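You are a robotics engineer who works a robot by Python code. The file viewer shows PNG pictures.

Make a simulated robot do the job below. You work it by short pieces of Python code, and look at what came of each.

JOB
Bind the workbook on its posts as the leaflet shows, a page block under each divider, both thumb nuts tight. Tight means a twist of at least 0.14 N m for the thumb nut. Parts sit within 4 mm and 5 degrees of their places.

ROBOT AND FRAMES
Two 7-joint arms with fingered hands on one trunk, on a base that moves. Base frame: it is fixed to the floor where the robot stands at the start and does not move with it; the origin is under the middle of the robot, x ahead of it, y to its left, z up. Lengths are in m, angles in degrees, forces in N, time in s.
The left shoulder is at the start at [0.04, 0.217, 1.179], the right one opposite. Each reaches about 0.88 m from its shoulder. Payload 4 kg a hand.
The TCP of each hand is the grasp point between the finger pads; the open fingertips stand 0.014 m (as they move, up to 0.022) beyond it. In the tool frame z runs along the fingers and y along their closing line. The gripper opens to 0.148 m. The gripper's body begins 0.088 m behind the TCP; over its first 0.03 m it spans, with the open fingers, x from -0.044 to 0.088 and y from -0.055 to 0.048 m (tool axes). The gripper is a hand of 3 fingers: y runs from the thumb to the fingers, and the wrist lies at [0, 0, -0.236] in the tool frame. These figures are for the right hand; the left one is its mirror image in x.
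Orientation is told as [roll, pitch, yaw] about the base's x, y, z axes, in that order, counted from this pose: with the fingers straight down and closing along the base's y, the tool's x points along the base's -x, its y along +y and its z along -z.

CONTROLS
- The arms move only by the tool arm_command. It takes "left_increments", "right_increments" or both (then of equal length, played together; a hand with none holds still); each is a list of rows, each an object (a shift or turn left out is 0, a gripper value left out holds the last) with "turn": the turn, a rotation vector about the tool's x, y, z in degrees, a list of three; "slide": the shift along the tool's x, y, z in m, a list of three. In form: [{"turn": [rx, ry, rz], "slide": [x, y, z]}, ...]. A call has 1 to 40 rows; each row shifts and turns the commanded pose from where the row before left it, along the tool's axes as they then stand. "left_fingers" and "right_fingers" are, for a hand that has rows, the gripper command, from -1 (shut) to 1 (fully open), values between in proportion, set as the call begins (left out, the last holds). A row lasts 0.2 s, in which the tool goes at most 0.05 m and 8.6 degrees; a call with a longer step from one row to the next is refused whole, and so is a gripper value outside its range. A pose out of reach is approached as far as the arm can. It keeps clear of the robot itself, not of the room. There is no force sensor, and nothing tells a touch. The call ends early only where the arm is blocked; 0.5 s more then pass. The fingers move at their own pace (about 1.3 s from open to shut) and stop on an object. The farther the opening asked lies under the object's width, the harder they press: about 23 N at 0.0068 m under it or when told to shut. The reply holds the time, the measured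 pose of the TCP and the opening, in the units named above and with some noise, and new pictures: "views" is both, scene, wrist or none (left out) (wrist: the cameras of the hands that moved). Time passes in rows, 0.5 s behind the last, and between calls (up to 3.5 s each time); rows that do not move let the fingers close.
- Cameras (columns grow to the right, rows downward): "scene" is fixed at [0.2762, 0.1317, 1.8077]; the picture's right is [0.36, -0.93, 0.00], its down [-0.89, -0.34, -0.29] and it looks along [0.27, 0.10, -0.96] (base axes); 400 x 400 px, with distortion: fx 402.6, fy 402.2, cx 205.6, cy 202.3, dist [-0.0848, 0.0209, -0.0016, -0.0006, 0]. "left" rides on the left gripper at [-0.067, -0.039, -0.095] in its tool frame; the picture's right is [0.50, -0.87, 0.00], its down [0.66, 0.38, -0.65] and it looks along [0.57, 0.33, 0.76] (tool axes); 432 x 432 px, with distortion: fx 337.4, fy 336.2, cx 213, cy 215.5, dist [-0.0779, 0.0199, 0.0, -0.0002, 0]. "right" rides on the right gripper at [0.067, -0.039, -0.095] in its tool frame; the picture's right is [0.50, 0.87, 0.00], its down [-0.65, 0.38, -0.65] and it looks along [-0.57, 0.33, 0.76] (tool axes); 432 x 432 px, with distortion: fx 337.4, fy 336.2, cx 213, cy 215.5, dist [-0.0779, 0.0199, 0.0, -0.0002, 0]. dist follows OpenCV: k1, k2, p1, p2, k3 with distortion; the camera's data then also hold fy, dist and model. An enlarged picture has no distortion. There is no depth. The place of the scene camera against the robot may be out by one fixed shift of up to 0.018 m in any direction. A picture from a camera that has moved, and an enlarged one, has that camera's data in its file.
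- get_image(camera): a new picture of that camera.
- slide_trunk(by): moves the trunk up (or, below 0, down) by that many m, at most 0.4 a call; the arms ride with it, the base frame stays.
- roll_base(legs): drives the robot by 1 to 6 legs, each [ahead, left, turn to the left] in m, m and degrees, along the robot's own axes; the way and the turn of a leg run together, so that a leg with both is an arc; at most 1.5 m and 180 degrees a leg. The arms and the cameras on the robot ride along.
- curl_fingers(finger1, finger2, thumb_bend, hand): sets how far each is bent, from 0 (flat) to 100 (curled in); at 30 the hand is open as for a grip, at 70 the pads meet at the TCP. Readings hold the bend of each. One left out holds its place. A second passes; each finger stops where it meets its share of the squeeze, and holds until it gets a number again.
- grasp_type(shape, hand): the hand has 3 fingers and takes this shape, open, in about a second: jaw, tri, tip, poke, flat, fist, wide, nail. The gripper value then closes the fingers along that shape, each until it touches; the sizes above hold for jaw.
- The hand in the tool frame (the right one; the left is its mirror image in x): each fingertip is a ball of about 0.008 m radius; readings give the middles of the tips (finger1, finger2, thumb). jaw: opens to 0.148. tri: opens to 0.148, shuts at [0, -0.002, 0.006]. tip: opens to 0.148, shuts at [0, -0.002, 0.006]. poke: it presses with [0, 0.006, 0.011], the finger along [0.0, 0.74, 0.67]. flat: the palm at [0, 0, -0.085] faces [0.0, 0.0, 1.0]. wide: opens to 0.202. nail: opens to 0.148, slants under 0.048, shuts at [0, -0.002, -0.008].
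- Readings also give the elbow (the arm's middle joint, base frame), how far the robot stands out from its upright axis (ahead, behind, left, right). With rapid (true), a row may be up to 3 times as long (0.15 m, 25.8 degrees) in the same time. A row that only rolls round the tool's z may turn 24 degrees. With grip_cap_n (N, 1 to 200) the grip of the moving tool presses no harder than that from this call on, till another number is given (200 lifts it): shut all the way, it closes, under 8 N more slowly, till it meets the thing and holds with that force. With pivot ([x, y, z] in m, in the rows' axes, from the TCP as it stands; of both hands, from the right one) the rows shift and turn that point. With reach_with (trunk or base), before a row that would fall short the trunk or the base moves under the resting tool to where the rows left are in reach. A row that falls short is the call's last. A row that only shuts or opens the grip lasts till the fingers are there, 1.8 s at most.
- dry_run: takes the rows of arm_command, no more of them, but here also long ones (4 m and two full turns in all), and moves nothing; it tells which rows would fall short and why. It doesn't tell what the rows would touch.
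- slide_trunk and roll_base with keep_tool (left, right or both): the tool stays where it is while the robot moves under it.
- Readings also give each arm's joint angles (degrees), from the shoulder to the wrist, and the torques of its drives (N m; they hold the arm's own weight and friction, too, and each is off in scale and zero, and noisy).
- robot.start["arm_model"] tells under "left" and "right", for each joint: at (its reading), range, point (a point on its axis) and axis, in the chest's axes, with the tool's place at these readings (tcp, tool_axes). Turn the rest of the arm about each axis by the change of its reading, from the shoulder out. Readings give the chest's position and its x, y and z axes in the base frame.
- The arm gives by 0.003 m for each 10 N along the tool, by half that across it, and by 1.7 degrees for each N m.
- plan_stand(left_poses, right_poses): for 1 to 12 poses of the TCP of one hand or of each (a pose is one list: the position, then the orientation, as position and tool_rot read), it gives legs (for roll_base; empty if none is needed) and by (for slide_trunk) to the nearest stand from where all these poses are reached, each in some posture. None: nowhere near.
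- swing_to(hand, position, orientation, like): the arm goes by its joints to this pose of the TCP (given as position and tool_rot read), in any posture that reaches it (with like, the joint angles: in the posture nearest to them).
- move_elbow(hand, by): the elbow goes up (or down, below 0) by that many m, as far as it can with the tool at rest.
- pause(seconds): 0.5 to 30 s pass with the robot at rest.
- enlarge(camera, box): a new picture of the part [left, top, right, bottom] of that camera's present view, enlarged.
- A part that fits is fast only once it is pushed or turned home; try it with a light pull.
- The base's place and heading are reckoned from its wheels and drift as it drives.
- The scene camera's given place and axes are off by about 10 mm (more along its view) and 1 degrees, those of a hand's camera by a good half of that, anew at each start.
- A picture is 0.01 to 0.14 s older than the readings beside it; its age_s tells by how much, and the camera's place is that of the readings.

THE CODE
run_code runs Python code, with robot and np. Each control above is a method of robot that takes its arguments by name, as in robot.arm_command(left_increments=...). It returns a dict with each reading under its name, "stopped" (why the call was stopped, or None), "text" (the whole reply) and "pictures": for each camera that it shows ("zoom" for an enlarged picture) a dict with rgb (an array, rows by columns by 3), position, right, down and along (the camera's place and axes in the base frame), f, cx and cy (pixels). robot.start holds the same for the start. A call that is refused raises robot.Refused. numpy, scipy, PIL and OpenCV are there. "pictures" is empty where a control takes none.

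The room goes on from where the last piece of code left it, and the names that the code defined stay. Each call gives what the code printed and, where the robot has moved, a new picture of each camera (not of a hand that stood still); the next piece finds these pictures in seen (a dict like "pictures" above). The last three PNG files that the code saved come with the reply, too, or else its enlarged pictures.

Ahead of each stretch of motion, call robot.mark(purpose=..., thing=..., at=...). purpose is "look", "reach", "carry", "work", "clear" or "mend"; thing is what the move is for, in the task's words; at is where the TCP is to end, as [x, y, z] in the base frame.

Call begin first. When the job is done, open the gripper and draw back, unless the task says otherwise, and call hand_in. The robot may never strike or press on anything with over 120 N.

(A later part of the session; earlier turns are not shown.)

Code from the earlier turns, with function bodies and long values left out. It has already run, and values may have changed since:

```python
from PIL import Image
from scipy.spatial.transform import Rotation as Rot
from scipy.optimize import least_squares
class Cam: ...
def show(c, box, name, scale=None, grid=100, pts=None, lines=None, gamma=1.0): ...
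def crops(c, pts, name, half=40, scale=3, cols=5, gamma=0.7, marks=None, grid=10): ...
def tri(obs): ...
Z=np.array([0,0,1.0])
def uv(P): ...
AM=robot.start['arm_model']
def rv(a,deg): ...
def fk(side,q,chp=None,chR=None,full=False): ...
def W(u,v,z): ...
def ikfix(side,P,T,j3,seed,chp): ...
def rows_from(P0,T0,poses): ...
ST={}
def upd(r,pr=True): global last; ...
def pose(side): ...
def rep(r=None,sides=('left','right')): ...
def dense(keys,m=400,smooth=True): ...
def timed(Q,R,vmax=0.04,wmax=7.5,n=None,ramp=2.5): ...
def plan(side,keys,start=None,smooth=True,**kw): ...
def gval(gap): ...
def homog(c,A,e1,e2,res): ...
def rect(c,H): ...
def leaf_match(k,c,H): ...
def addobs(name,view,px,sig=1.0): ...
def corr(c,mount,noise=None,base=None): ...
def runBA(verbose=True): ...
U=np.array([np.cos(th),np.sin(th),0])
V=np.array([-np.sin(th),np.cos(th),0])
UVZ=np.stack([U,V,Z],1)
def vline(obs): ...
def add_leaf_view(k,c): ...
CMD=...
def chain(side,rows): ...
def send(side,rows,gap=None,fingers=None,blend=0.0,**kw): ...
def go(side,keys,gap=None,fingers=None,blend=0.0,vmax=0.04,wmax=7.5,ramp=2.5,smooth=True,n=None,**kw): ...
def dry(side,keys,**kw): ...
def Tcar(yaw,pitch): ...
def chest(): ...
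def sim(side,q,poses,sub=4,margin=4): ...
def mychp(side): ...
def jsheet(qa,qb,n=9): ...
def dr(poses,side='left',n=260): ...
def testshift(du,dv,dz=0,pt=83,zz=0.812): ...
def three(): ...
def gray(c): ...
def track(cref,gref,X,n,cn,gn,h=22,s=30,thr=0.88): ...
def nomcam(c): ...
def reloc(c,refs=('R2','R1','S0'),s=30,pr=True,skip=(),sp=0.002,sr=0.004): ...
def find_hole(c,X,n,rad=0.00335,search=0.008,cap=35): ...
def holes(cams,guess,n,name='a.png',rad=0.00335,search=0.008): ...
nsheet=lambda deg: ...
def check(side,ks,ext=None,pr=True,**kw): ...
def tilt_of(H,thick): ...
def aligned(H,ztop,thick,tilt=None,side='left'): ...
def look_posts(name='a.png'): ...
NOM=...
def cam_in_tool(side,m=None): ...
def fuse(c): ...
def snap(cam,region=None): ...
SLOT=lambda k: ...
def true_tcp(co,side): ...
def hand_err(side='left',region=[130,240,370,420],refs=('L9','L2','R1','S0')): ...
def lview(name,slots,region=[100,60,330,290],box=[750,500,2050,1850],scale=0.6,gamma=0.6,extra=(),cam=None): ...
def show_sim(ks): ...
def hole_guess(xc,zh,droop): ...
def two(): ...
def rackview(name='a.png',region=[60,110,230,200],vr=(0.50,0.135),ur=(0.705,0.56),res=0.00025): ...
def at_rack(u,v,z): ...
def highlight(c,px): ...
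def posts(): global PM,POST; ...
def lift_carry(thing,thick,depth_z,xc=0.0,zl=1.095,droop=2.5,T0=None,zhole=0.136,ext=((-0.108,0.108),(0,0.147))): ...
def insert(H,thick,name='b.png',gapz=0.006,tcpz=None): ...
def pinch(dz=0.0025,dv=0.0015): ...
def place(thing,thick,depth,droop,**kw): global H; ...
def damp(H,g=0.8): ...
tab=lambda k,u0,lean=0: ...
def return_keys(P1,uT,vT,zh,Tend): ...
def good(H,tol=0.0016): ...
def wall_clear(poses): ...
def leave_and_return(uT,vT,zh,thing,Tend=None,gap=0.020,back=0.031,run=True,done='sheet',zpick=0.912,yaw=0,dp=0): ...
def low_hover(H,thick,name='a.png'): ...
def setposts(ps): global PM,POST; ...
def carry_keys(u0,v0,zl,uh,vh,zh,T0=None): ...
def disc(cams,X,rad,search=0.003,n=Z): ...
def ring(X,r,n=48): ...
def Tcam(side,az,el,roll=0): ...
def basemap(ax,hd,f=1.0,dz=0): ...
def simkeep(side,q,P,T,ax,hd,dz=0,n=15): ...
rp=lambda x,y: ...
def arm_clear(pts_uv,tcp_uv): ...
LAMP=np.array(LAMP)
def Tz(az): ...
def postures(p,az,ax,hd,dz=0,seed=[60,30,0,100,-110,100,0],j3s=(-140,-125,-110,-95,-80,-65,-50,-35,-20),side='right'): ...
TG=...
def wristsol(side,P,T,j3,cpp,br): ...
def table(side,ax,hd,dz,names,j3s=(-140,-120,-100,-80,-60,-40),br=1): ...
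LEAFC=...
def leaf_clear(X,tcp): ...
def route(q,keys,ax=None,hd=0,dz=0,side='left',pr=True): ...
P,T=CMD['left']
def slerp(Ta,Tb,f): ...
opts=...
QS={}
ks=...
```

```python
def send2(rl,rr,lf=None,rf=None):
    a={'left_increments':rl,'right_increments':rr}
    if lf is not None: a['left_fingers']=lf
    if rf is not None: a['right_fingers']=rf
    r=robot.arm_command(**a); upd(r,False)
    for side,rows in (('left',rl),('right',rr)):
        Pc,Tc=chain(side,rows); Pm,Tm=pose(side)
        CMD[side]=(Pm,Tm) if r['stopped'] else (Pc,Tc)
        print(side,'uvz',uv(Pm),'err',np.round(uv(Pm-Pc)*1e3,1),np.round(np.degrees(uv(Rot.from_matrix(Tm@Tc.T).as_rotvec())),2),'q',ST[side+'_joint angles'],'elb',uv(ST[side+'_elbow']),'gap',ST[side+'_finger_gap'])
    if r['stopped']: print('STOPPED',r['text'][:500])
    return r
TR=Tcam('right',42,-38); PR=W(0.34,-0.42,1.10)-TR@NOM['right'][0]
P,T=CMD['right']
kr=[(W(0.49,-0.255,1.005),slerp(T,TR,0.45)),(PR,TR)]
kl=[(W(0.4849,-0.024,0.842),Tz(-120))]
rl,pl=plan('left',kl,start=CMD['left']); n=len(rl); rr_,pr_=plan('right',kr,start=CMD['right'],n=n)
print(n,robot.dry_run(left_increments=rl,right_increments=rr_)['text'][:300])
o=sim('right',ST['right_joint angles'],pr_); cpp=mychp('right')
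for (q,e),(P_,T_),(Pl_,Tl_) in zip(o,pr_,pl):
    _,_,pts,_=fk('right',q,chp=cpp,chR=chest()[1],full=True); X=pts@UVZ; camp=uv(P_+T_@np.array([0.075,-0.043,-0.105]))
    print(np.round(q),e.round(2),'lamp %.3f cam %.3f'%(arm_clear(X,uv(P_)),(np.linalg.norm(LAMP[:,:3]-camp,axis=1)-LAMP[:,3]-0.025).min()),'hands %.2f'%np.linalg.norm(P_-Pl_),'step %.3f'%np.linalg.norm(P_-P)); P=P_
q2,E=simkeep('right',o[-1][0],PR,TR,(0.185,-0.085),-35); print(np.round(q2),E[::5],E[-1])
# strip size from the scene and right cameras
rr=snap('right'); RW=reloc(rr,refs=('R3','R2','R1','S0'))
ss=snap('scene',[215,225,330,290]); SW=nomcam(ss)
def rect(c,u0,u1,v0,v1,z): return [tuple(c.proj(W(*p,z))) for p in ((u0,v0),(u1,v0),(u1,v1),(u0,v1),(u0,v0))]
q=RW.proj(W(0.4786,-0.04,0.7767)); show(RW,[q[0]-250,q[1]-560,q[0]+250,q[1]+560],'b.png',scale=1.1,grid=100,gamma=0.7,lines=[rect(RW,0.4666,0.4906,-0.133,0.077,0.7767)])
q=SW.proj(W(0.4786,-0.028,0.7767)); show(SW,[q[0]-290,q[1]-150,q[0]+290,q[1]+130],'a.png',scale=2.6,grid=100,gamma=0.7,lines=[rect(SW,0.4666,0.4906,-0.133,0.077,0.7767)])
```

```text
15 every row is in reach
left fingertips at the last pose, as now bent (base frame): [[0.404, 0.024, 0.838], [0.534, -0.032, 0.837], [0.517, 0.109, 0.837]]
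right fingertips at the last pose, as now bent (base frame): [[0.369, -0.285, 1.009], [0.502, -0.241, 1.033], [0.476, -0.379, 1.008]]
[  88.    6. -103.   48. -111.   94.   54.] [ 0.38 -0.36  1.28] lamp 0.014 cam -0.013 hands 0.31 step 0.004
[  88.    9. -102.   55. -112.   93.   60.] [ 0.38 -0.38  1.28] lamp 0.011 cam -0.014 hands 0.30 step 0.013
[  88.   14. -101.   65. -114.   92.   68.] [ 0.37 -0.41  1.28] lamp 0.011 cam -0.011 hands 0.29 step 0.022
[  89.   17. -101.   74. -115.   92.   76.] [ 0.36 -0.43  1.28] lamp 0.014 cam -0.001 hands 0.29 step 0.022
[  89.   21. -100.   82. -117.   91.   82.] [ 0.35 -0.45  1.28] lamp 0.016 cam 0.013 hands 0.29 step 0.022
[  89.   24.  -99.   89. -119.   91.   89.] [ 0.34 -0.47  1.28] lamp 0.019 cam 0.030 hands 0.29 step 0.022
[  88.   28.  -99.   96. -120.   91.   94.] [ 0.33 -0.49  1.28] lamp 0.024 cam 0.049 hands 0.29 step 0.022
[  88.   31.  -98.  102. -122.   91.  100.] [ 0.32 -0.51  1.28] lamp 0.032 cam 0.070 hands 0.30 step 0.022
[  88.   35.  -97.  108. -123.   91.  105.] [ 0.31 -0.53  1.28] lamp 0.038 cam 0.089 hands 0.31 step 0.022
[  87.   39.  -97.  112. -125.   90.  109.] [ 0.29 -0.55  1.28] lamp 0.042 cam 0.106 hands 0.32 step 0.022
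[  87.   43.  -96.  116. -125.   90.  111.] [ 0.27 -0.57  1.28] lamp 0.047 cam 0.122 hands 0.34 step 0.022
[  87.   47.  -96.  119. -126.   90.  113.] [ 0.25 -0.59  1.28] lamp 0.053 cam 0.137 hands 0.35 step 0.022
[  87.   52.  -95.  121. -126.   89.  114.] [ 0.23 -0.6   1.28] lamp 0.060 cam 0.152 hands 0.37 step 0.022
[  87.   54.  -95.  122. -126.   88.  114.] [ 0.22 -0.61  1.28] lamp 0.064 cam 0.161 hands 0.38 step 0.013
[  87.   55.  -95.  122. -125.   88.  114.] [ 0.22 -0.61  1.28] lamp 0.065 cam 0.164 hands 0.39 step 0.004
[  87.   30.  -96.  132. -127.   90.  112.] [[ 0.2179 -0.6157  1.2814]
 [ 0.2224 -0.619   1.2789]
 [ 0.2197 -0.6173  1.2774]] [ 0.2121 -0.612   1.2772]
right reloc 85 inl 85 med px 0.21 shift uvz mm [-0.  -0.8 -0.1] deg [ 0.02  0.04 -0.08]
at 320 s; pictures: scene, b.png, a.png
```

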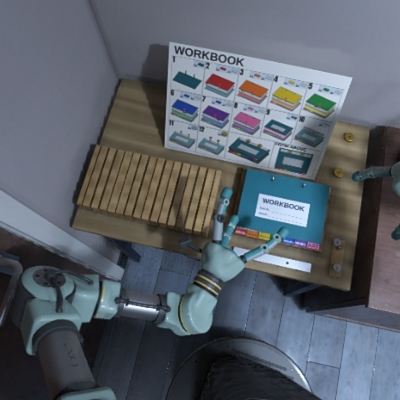

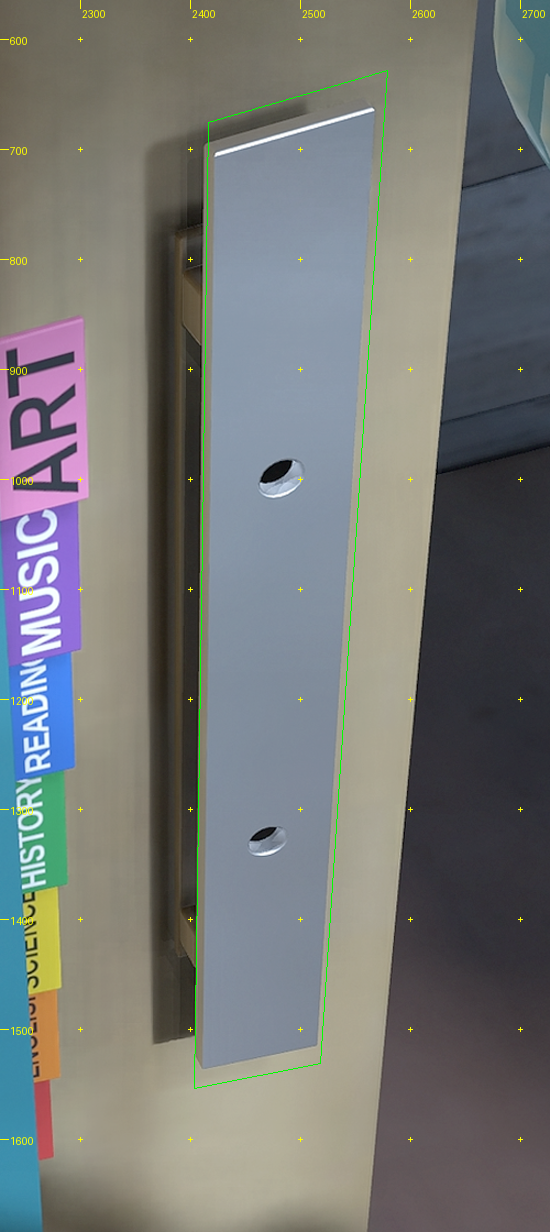

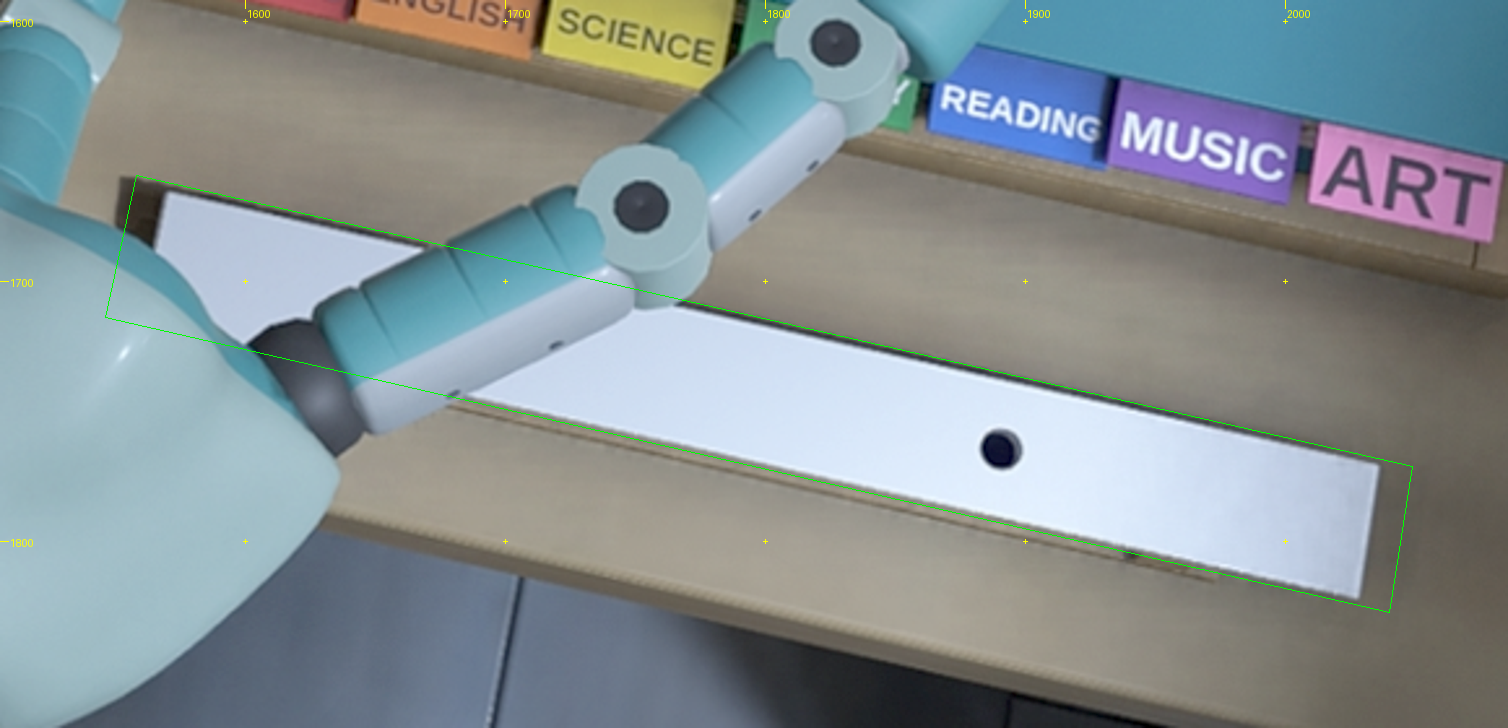

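```python
P,T=CMD['right']
kr=[(W(0.52,-0.218,1.002),slerp(T,TR,0.25)),(W(0.445,-0.27,1.014),slerp(T,TR,0.65)),(PR,TR)]
kl=[(W(0.4846,-0.026,0.842),Tz(-120))]
rl,pl=plan('left',kl,start=CMD['left']); n=len(rl); rr_,pr_=plan('right',kr,start=CMD['right'],n=n)
t=robot.dry_run(left_increments=rl,right_increments=rr_)['text'].split('\n')[0]; print(n,t)
o=sim('right',ST['right_joint angles'],pr_); cl=[]
for (q,e),(P_,T_),(Pl_,Tl_) in zip(o,pr_,pl):
    _,_,pts,_=fk('right',q,chp=cpp,chR=chest()[1],full=True); X=pts@UVZ; camp=uv(P_+T_@np.array([0.075,-0.043,-0.105]))
    cl.append((arm_clear(X,uv(P_)),(np.linalg.norm(LAMP[:,:3]-camp,axis=1)-LAMP[:,3]-0.025).min(),np.linalg.norm(P_-Pl_)))
cl=np.array(cl); print(cl.T.round(3))
if 'every row' in t and cl[:,0].min()>0.013 and cl[:,2].min()>0.24:
    robot.mark(purpose='reach',thing='metal strip',at=W(0.4846,-0.026,0.781).tolist())
    send2(rl,rr_,lf=gval(0.045))
    lw=snap('left'); LW=nomcam(lw); rr=snap('right'); RW=reloc(rr,refs=('R1','R3','R2','S0'))
    Image.fromarray(LW.img).resize((1100,1100),Image.LANCZOS).save('a.png'); Image.fromarray(RW.img).resize((1100,1100),Image.LANCZOS).save('b.png'); print(ST['left_fingertips'],ST['left_bend'])
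```

```text
15 every row is in reach
[[ 0.015  0.017  0.023  0.032  0.039  0.047  0.05   0.052  0.053  0.055  0.057  0.06   0.063  0.065  0.065]
 [-0.012 -0.01  -0.002  0.011  0.028  0.047  0.066  0.082  0.098  0.114  0.129  0.143  0.155  0.162  0.164]
 [ 0.307  0.297  0.283  0.272  0.265  0.262  0.267  0.279  0.294  0.312  0.33   0.349  0.368  0.38   0.384]]
left uvz [ 0.4846 -0.0287  0.8436] err [-0.  -2.7  1.6] [ 0.19  0.12 -0.11] q [55.8, 26.8, -78.7, 92.4, 92.3, -104.5, -16.6] elb [0.3647 0.2244 1.1134] gap 0.0444
right uvz [ 0.4092 -0.354   1.0239] err [-1.4  2.8  1.7] [ 0.23 -0.19 -0.25] q [85.8, 54.4, -93.6, 123.1, -126.3, 89.1, 114.8] elb [ 0.2149 -0.6135  1.2861] gap 0.148
right reloc 111 inl 109 med px 0.26 shift uvz mm [ 0.7 -0.5 -0.7] deg [0.02 0.18 0.07]
[[-0.0261, 0.0153, 0.0061], [0.0272, 0.0148, 0.0063], [-0.0001, -0.0301, 0.0059]] [58.0, 58.0, 58.0]
at 325 s; pictures: scene, right, left, a.png, b.png
```

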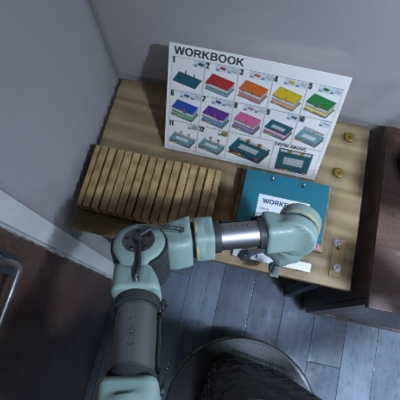

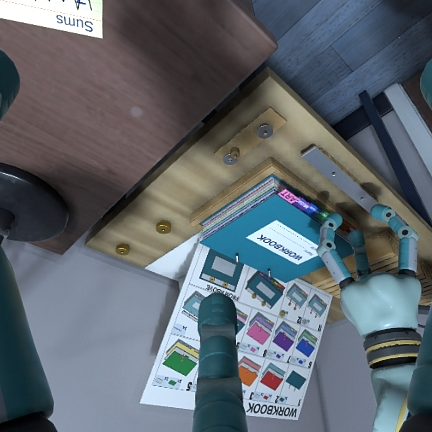

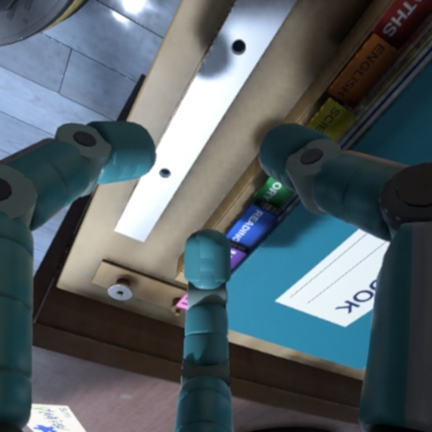

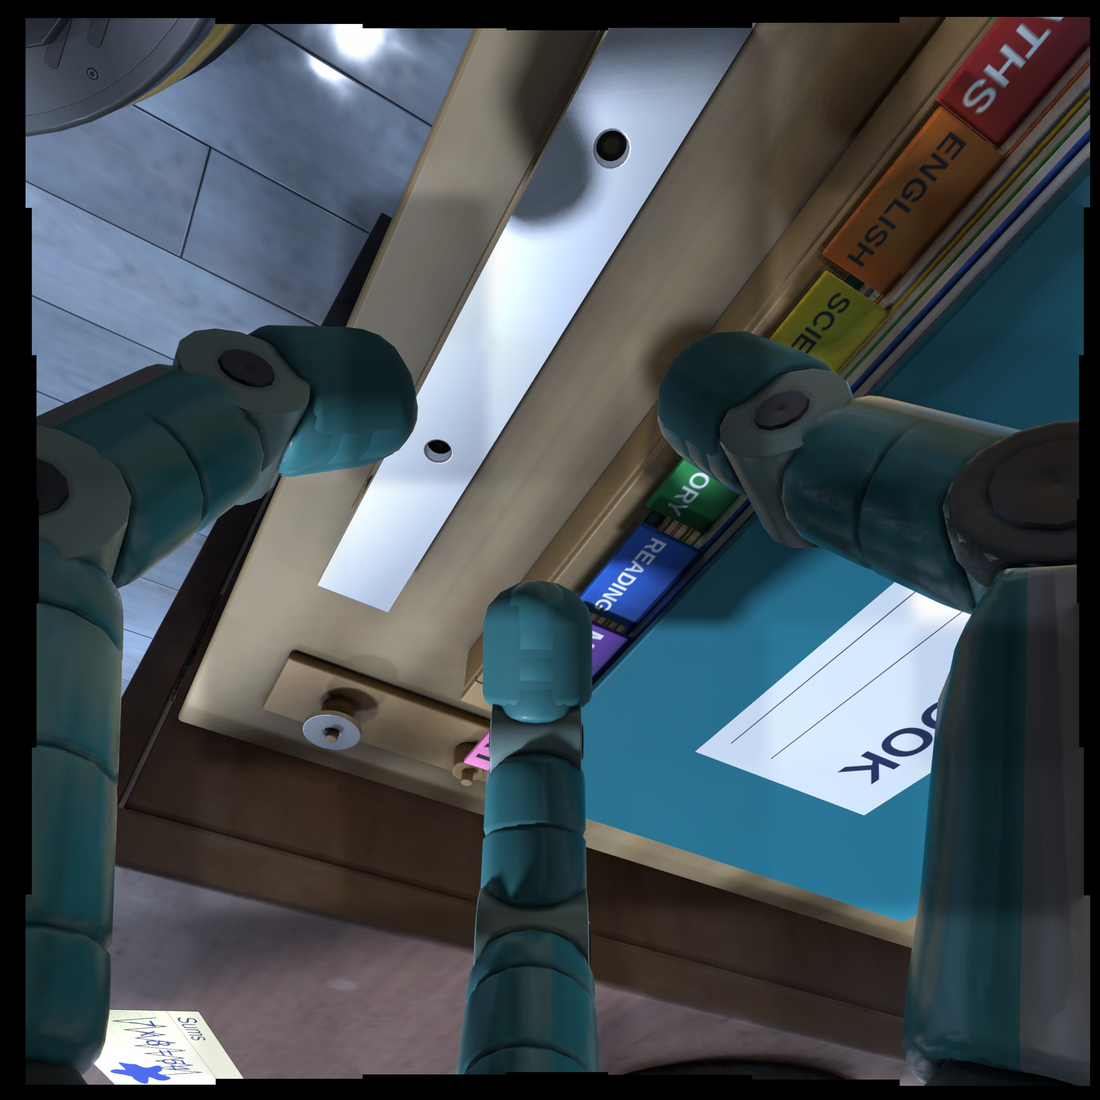

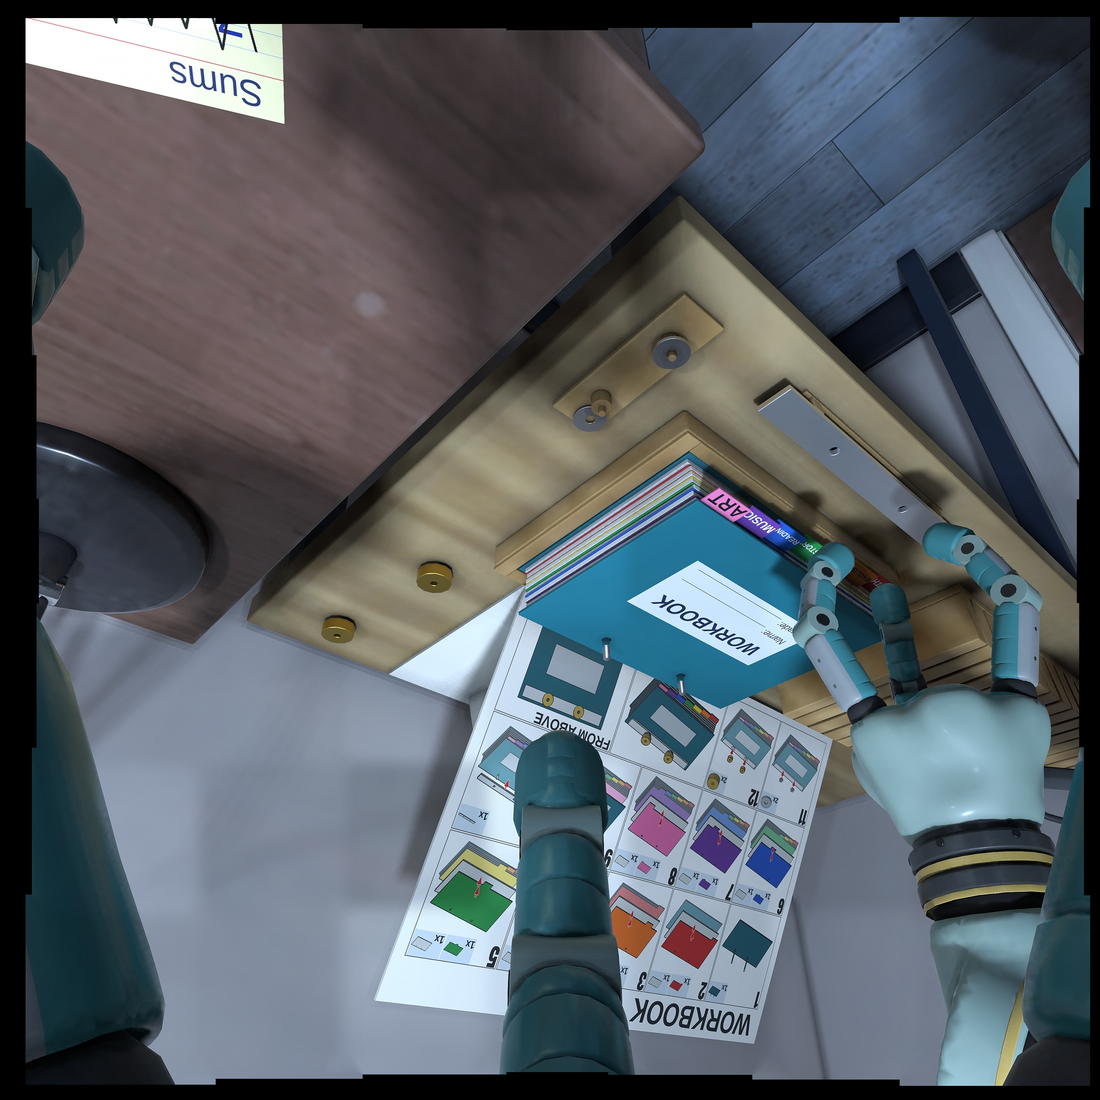

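```python
k=2800/1100
SH=[W(0.4785,0.0119,0.7767),W(0.4786,-0.068,0.7767)]
for X in SH:
    for nm,c in (('L',LW),('R',RW)):
        p,sc=find_hole(c,X,Z,0.00335,0.005); print(nm,uv(c.onz(*p,0.7767)),round(float(sc),2))
P,T=true_tcp(LW,'left'); print('tcp by readings',uv(P))
def joint(pl,pr):
    def f(x):
        a=P-U*x[0]+Z*x[1]
        return np.concatenate([LW.proj(a+V*x[2])-np.array(pl)*k,(RW.proj(a-V*x[2])-np.array(pr)*k)*3])
    r=least_squares(f,[0.04,0.02,0.009]); return r.x.round(4),r.fun.round(1)
print('distal',joint((246,367),(966,547))); print('knuckle',joint((33,490),(1009,591)))
# tabs and frame
for nm,pl,pr in [('cover corner',(915,918),(697,493))]:
    print(nm,uv(tri([(LW,np.array(pl)*k),(RW,np.array(pr)*k)])[0]))
print('blue tab',uv(LW.onz(640*k,525*k,0.8078)),uv(LW.onz(583*k,598*k,0.8078)),'purple',uv(LW.onz(592*k,612*k,0.813)),'frame',uv(LW.onz(600*k,505*k,0.783)))
```

```text
L [0.4783 0.0119 0.7767] 0.25
R [0.4784 0.0119 0.7767] 0.48
L [ 0.4777 -0.0682  0.7767] 0.41
R [ 0.4788 -0.0682  0.7767] 0.5
tcp by readings [ 0.4849 -0.0272  0.8433]
distal (array([0.0457, 0.0116, 0.0101]), array([ 2.4, -0.7,  3.2,  0.6]))
knuckle (array([0.0552, 0.0426, 0.009 ]), array([ -8.5,   7.9, -16.6, -13.3]))
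cover corner [ 0.5812 -0.0918  0.8221]
blue tab [ 0.5185 -0.0428  0.8078] [ 0.5193 -0.0678  0.8078] purple [ 0.5207 -0.0663  0.813 ] frame [ 0.519 -0.058  0.783]
at 325 s; pictures: none, as the robot has not moved
```

```python
TS=rv(V,-5)@Tz(-120)
robot.mark(purpose='reach',thing='metal strip',at=W(0.4826,-0.027,0.7805).tolist())
r=go('left',[(W(0.4822,-0.0265,0.81),TS),(W(0.4826,-0.027,0.7805),TS)],vmax=0.016,ramp=1.5)
def both(name='a.png',X=None,half=0.05,lreg=[60,20,370,330]):
    global LW,RW,lw,rr
    X=CMD['left'][0] if X is None else X
    lw=snap('left',lreg); LW=nomcam(lw)
    q=RW.proj(X); px=(q-1400)/2000*337.4+[213,215.5]; h=half*337.4/np.linalg.norm(X-RW.pos)*1.1
    box=[int(max(0,px[0]-h)),int(max(0,px[1]-h)),int(min(432,px[0]+h)),int(min(432,px[1]+h))]
    rr=snap('right',box); RW=Cam(RW.pos,RW.R,RW.f,RW.cx,RW.cy,rr.img); hf=int(half*RW.f/np.linalg.norm(X-RW.pos))
    a=show(LW,[550,300,2250,2000],None,scale=0.45,grid=200,gamma=0.7); b=show(RW,[q[0]-hf,q[1]-hf,q[0]+hf,q[1]+hf],None,scale=765/(2*hf),grid=0,gamma=0.7).rotate(180)
    M=Image.new('RGB',(1534,765)); M.paste(a,(0,0)); M.paste(b,(769,0)); M.save(name)
both('a.png',half=0.06)
```

```text
t 326.3 n 6 left uvz [ 0.4814 -0.0274  0.7798] err mm [-1.2 -0.4 -0.7] deg [0.16 0.29 0.09] gap 0.0444 trunk 0.035
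   q [48.6, 25.3, -79.2, 88.4, 77.0, -95.2, -21.1] elb [0.344 0.222 1.078] tq [15.3, 0.82, 5.28, 2.7, -0.21, 0.04, -0.03]
   tips [[-0.0261, 0.0153, 0.0061], [0.0272, 0.0148, 0.0063], [-0.0001, -0.0301, 0.0059]] [58.0, 58.0, 58.0]
at 326 s; pictures: scene, left, a.png
```

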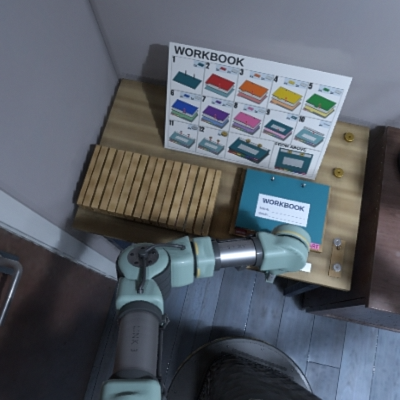

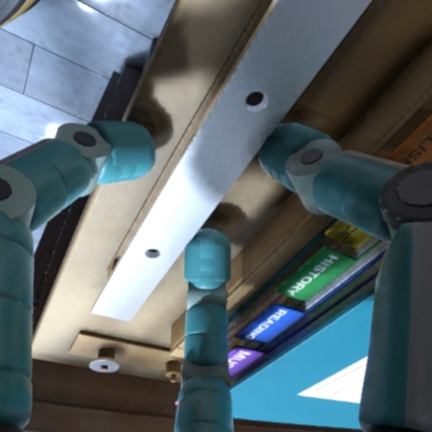

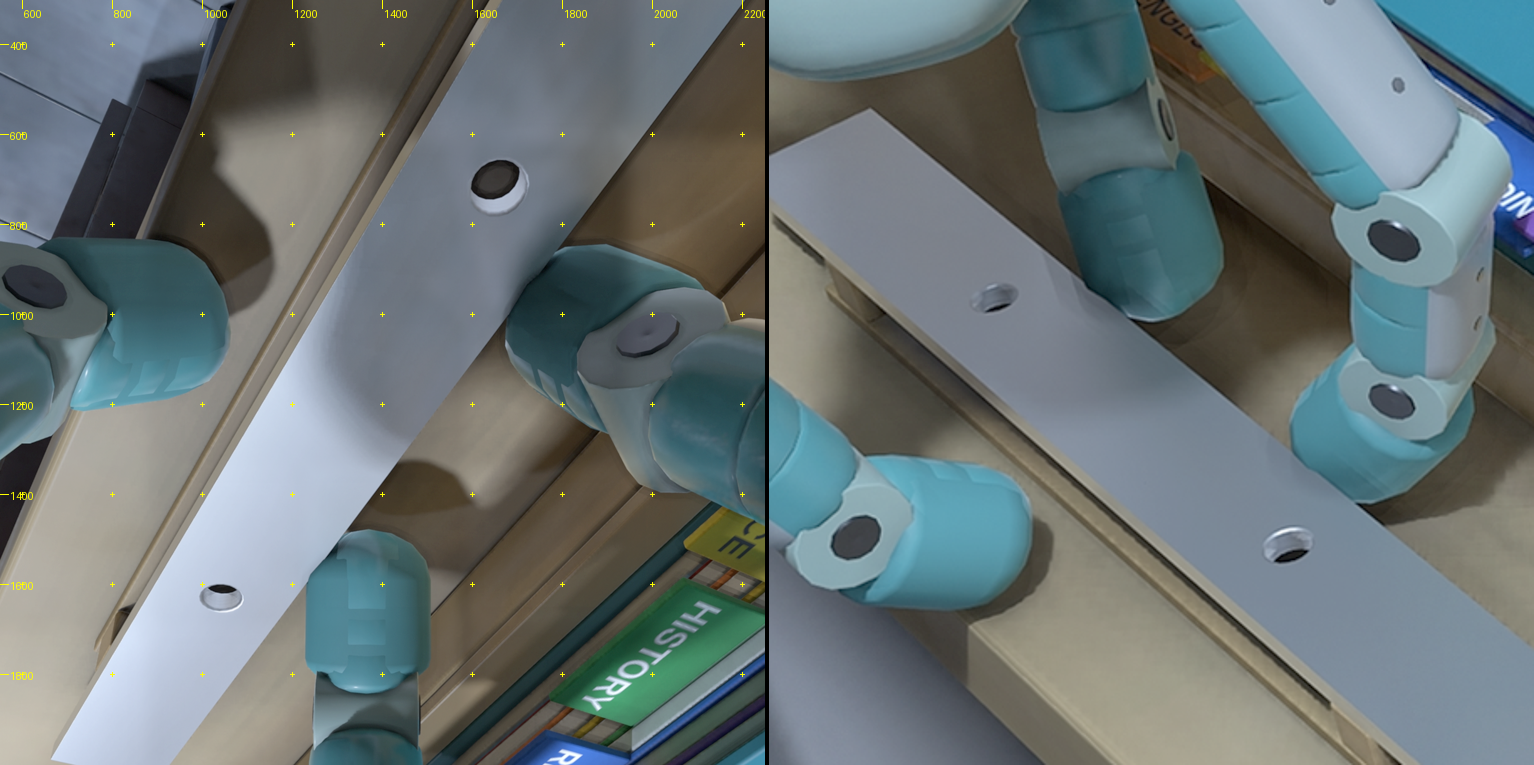

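```python
def tool_cam(c,side='left'):
    k_=cam_in_tool(side); return Cam(k_.pos,k_.R,k_.f,k_.cx,k_.cy,c.img)
def strip_in_tool(c,guess_t,n_t):
    kc=tool_cam(c); px=[]
    for X in guess_t:
        p,sc=find_hole(kc,X,n_t,0.00335,0.004); px.append(p); print('   score',round(float(sc),2),p.round(1))
    d=[kc.ray(*p) for p in px]; e=[x/(x@n_t) for x in d]; s_=0.08/np.linalg.norm(e[0]-e[1])
    return [kc.pos+s_*x for x in e],px
P,T=CMD['left']
Ht,px=strip_in_tool(lw,[T.T@(X-P) for X in SH],T.T@Z)
print([uv(T@h) for h in Ht]); true=(SH[0]+SH[1])/2-T@(Ht[0]+Ht[1])/2; print('true tcp',uv(true),'cmd',uv(P))
crops(LW,px,'b.png',half=90,scale=2)
```

```text
score 0.37 [1660.5  714.2]
   score 0.46 [1041.6 1626.1]
[array([-0.0843,  0.0969,  0.1926]), array([-0.0844,  0.1769,  0.1926])]
true tcp [ 0.5629 -0.165   0.5841] cmd [ 0.4826 -0.027   0.7805]
at 326 s; pictures: b.png
```

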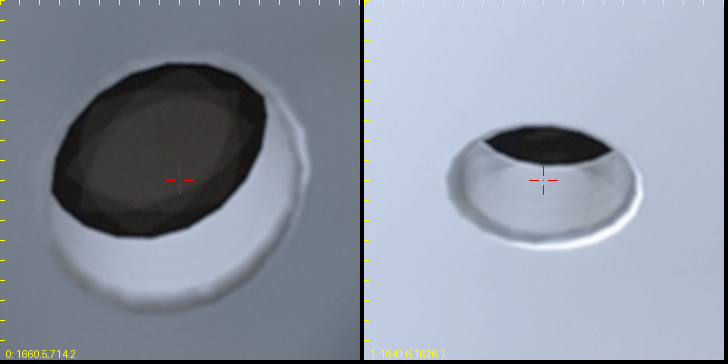

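```python
def strip_in_tool(c,guess_t,n_t):
    kc=tool_cam(c); px=[]
    for X in guess_t:
        p,sc=find_hole(kc,X,n_t,0.00345,0.004); px.append(p); print('   score',round(float(sc),2),p.round(1))
    d=[kc.ray(*p) for p in px]; e=[-x/(x@n_t) for x in d]; s_=0.08/np.linalg.norm(e[0]-e[1])
    return [kc.pos+s_*x for x in e],px
Ht,px=strip_in_tool(lw,[T.T@(X-P) for X in SH],T.T@Z)
print([uv(T@h) for h in Ht]); true=(SH[0]+SH[1])/2-T@(Ht[0]+Ht[1])/2; print('true tcp',uv(true),'cmd',uv(P))
dz=0.7817-true[2]
if abs(dz)<0.0025:
    Pn=P+Z*dz*(abs(dz)>0.0005)+U*0.001
    send('left',rows_from(P,T,[(Pn,T)]*3),fingers=-1,grip_cap_n=12)
    both('a.png',half=0.06)
    Ht,px=strip_in_tool(lw,Ht,T.T@Z); print([uv(T@h) for h in Ht])
```

```text
score 0.34 [1659.   718.7]
   score 0.55 [1039.7 1626.7]
[array([-0.0044,  0.0389, -0.0043]), array([-0.0045, -0.0411, -0.0043])]
true tcp [ 0.483  -0.0269  0.781 ] cmd [ 0.4826 -0.027   0.7805]
t 327.4 n 3 left uvz [ 0.4836 -0.0279  0.7816] err mm [-0.  -0.9  0.4] deg [0.11 0.2  0.09] gap 0.029 trunk 0.035
   q [48.7, 25.3, -79.2, 88.4, 77.1, -95.3, -21.0] elb [0.343 0.219 1.077] tq [15.83, 1.69, 4.93, 3.21, -0.11, -0.09, 0.01]
   tips [[-0.0223, 0.0118, 0.0059], [0.0169, 0.0091, 0.007], [-0.0007, -0.0245, 0.0068]] [61.0, 64.0, 61.0]
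   score 0.3 [1649.7  651.3]
   score 0.4 [ 999.6 1583.2]
[array([-0.0066,  0.0414, -0.0049]), array([-0.0088, -0.0386, -0.0049])]
at 328 s; pictures: scene, left, a.png
```

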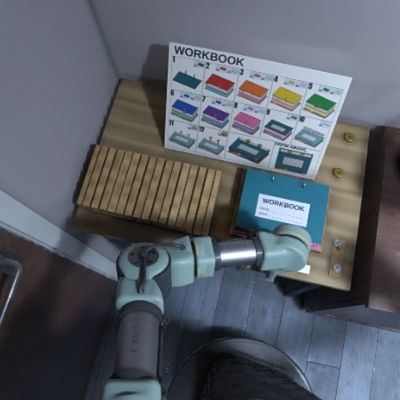

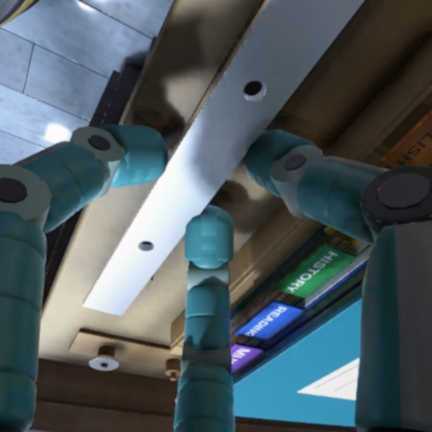

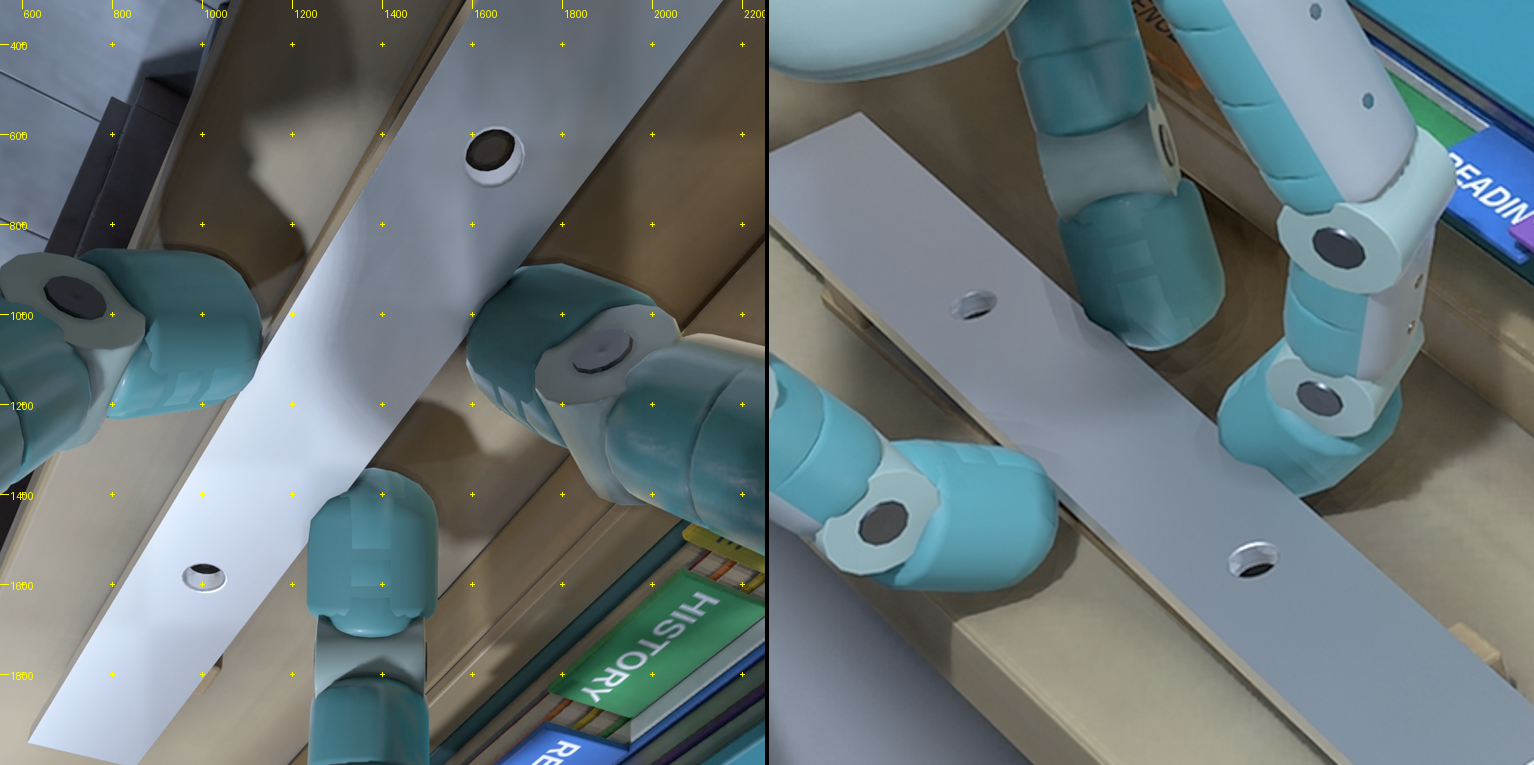

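```python
s=snap('scene',[100,180,340,310]); c=nomcam(s)
P_,T_,pts,ax=fk('left',ST['left_joint angles'],chp=mychp('left'),chR=chest()[1],full=True)
w=pts[5]; print('wrist',uv(w),'j5 axis',uv(ax[4]),'j6 axis',uv(ax[5]),'j7',uv(ax[6]))
L=[[tuple(c.proj(pts[3])),tuple(c.proj(w))],[tuple(c.proj(w)),tuple(c.proj(w+ax[5]*0.06))],[tuple(c.proj(w)),tuple(c.proj(P_))]]
for r_ in (0.03,0.05,0.07): L.append([tuple(c.proj(x)) for x in ring(w,r_)])
show(c,[800,1350,2200,2000],'a.png',scale=1.1,grid=200,gamma=0.7,lines=L)
rr=snap('right',[300,200,432,432]); cr=Cam(RW.pos,RW.R,RW.f,RW.cx,RW.cy,rr.img)
L=[[tuple(cr.proj(pts[4])),tuple(cr.proj(w))],[tuple(cr.proj(w)),tuple(cr.proj(w+ax[5]*0.06))],[tuple(cr.proj(w)),tuple(cr.proj(P_))]]
show(cr,[1900,1500,2800,2800],'b.png',scale=0.7,grid=200,gamma=0.7,lines=L)
```

```text
wrist [ 0.4632 -0.0286  1.0166] j5 axis [-0.3474  0.9249  0.1547] j6 axis [-0.8958  0.1333  0.424 ] j7 [-0.0873 -0.0039  0.9962]
at 328 s; pictures: a.png, b.png
```

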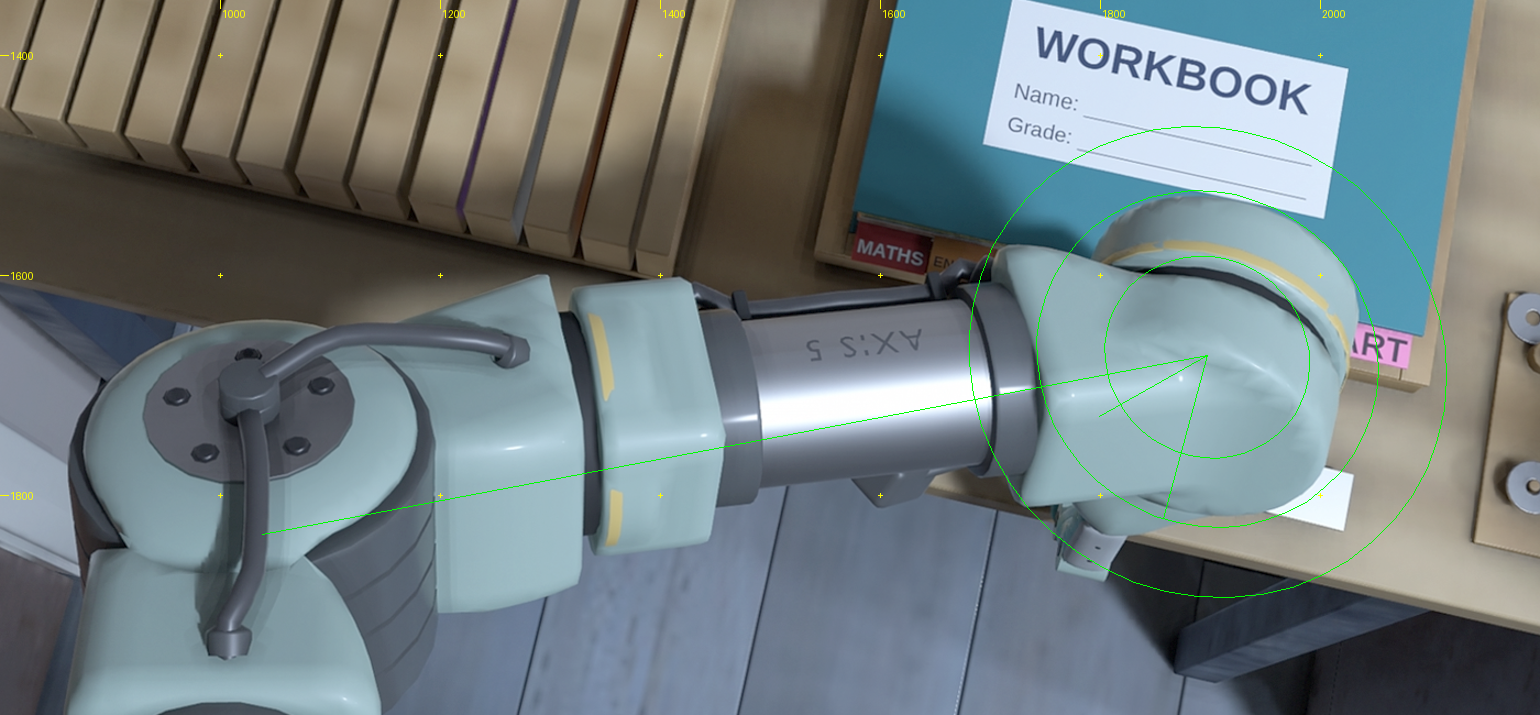

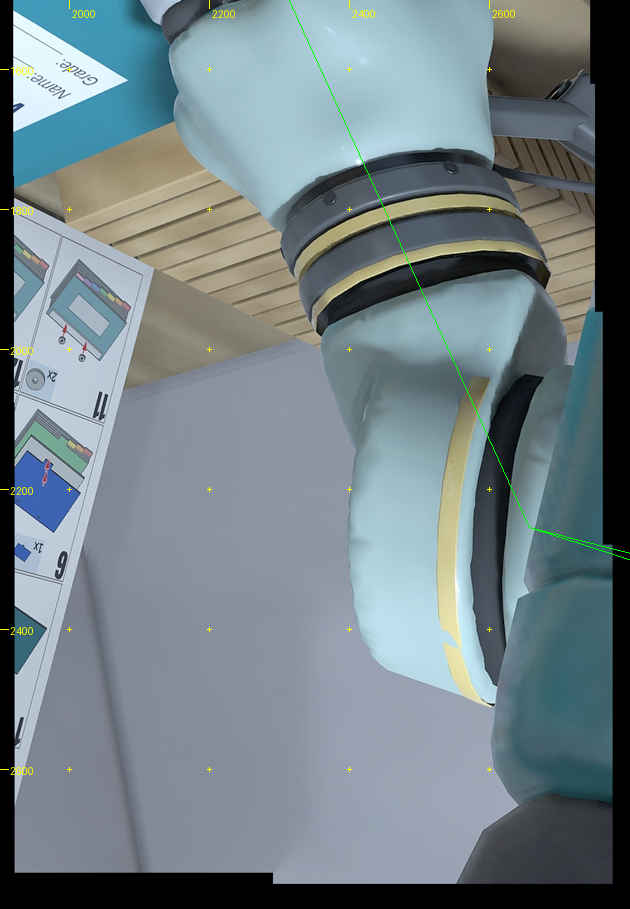

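```python
k=2800/1100
rr=snap('right'); RW=reloc(rr,refs=('R1','R3','R2','S0')); ss=snap('scene',[150,30,400,200]); SW=nomcam(ss)
d=RW.ray(2090,2560); print('wall corner',uv(RW.pos+d*(0.527-uv(RW.pos)[1])/uv(d)[1]))
show(SW,[1900,500,2650,1350],'a.png',scale=1.3,grid=100,gamma=0.7)
def leaf_clear(X,tcp):
    segs=[(X[3],X[3],0.075),(X[3],X[5],0.043),(X[5],X[5],0.056),(X[5],X[5]+(tcp-X[5])*0.6,0.045)]; best=9
    for a,b,r_ in segs:
        Y=a+np.linspace(0,1,16)[:,None]*(b-a); best=min(best,(np.linalg.norm(Y[:,None]-LEAFC[None],axis=2)-r_).min())
    return best
def tilted(az,deg,toward):
    a=np.radians(toward); return rv(np.cross(Z,np.cos(a)*U+np.sin(a)*V),deg)@Tz(az)
cpp=mychp('left')
for ax,hd in (((0.185,-0.085),-35),((0.18,-0.09),-45),((0.165,-0.115),-45),((0.15,-0.13),-55),((0.17,-0.10),-40)):
    f,g=basemap(ax,hd); print(ax,hd,'leg',round(np.hypot(0.475-ax[0],-0.19-ax[1]),3),'cab',round(np.hypot(0.42-ax[0],-0.30-ax[1]),3))
    for nm,p,T in (('nut2',TG['nut2'],tilted(-8,6,225)),('w2up',(0.50,-0.19,0.86),Tz(-60)),('pLup',(0.6726,0.0125,0.87),Tz(0)),('keep',(0.635,-0.028,0.875),TS)):
        s_='  %-5s'%nm
        for j3 in (-80,-100,-120):
            q=wristsol('left',*f(W(*p),T),j3,cpp,1)
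            if q is None: s_+=' | -'; continue
            P_,T_,pts,_=fk('left',q,chp=cpp,full=True); X=np.array([g(x) for x in pts])@UVZ
            s_+=' | leaf %.3f j2 %d j4 %d j5 %d'%(leaf_clear(X,uv(g(P_))),q[1],q[3],q[4])
        print(s_)
```

```text
right reloc 110 inl 108 med px 0.28 shift uvz mm [ 0.6 -0.4 -0.9] deg [0.02 0.18 0.06]
wall corner [0.9181 0.527  0.9726]
(0.185, -0.085) -35 leg 0.308 cab 0.319
  nut2  | leaf 0.031 j2 33 j4 45 j5 91 | leaf 0.034 j2 33 j4 45 j5 103 | leaf 0.036 j2 31 j4 45 j5 116
  w2up  | leaf 0.138 j2 36 j4 128 j5 91 | leaf 0.138 j2 36 j4 128 j5 85 | leaf 0.168 j2 31 j4 128 j5 79
  pLup  | leaf 0.094 j2 79 j4 122 j5 84 | leaf 0.094 j2 79 j4 122 j5 83 | leaf 0.094 j2 77 j4 122 j5 81
  keep  | leaf 0.136 j2 72 j4 132 j5 77 | leaf 0.136 j2 72 j4 132 j5 74 | leaf 0.136 j2 70 j4 132 j5 71
(0.18, -0.09) -45 leg 0.311 cab 0.319
  nut2  | leaf 0.028 j2 49 j4 58 j5 93 | leaf 0.030 j2 49 j4 58 j5 101 | leaf 0.034 j2 47 j4 58 j5 110
  w2up  | leaf 0.123 j2 47 j4 135 j5 85 | leaf 0.127 j2 47 j4 135 j5 80 | leaf 0.153 j2 43 j4 135 j5 74
  pLup  | leaf 0.094 j2 92 j4 125 j5 75 | leaf 0.094 j2 92 j4 125 j5 76 | leaf 0.094 j2 92 j4 125 j5 76
  keep  | leaf 0.136 j2 85 j4 135 j5 67 | leaf 0.136 j2 85 j4 135 j5 66 | leaf 0.136 j2 84 j4 135 j5 65
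(0.165, -0.115) -45 leg 0.319 cab 0.315
  nut2  | leaf 0.032 j2 51 j4 56 j5 94 | leaf 0.034 j2 51 j4 56 j5 102 | leaf 0.036 j2 49 j4 56 j5 112
  w2up  | leaf 0.139 j2 53 j4 137 j5 82 | leaf 0.141 j2 53 j4 137 j5 77 | leaf 0.161 j2 49 j4 137 j5 71
  pLup  | leaf 0.094 j2 95 j4 122 j5 76 | leaf 0.094 j2 95 j4 122 j5 77 | leaf 0.094 j2 95 j4 122 j5 79
  keep  | leaf 0.136 j2 89 j4 133 j5 65 | leaf 0.136 j2 89 j4 133 j5 65 | leaf 0.136 j2 89 j4 133 j5 65
(0.15, -0.13) -55 leg 0.33 cab 0.319
  nut2  | leaf 0.035 j2 66 j4 62 j5 99 | leaf 0.036 j2 66 j4 62 j5 105 | leaf 0.036 j2 64 j4 62 j5 112
  w2up  | - | - | -
  pLup  | leaf 0.094 j2 105 j4 120 j5 58 | leaf 0.094 j2 105 j4 120 j5 68 | leaf 0.094 j2 108 j4 120 j5 75
  keep  | leaf 0.136 j2 101 j4 133 j5 44 | leaf 0.136 j2 101 j4 133 j5 50 | leaf 0.136 j2 104 j4 133 j5 56
(0.17, -0.1) -40 leg 0.318 cab 0.32
  nut2  | leaf 0.032 j2 41 j4 49 j5 93 | leaf 0.034 j2 41 j4 49 j5 103 | leaf 0.036 j2 39 j4 49 j5 115
  w2up  | leaf 0.141 j2 45 j4 132 j5 87 | leaf 0.142 j2 45 j4 132 j5 82 | leaf 0.167 j2 41 j4 132 j5 76
  pLup  | leaf 0.094 j2 87 j4 122 j5 81 | leaf 0.094 j2 87 j4 122 j5 81 | leaf 0.094 j2 87 j4 122 j5 81
  keep  | leaf 0.136 j2 81 j4 132 j5 72 | leaf 0.136 j2 81 j4 132 j5 71 | leaf 0.136 j2 80 j4 132 j5 69
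at 328 s; pictures: a.png
```

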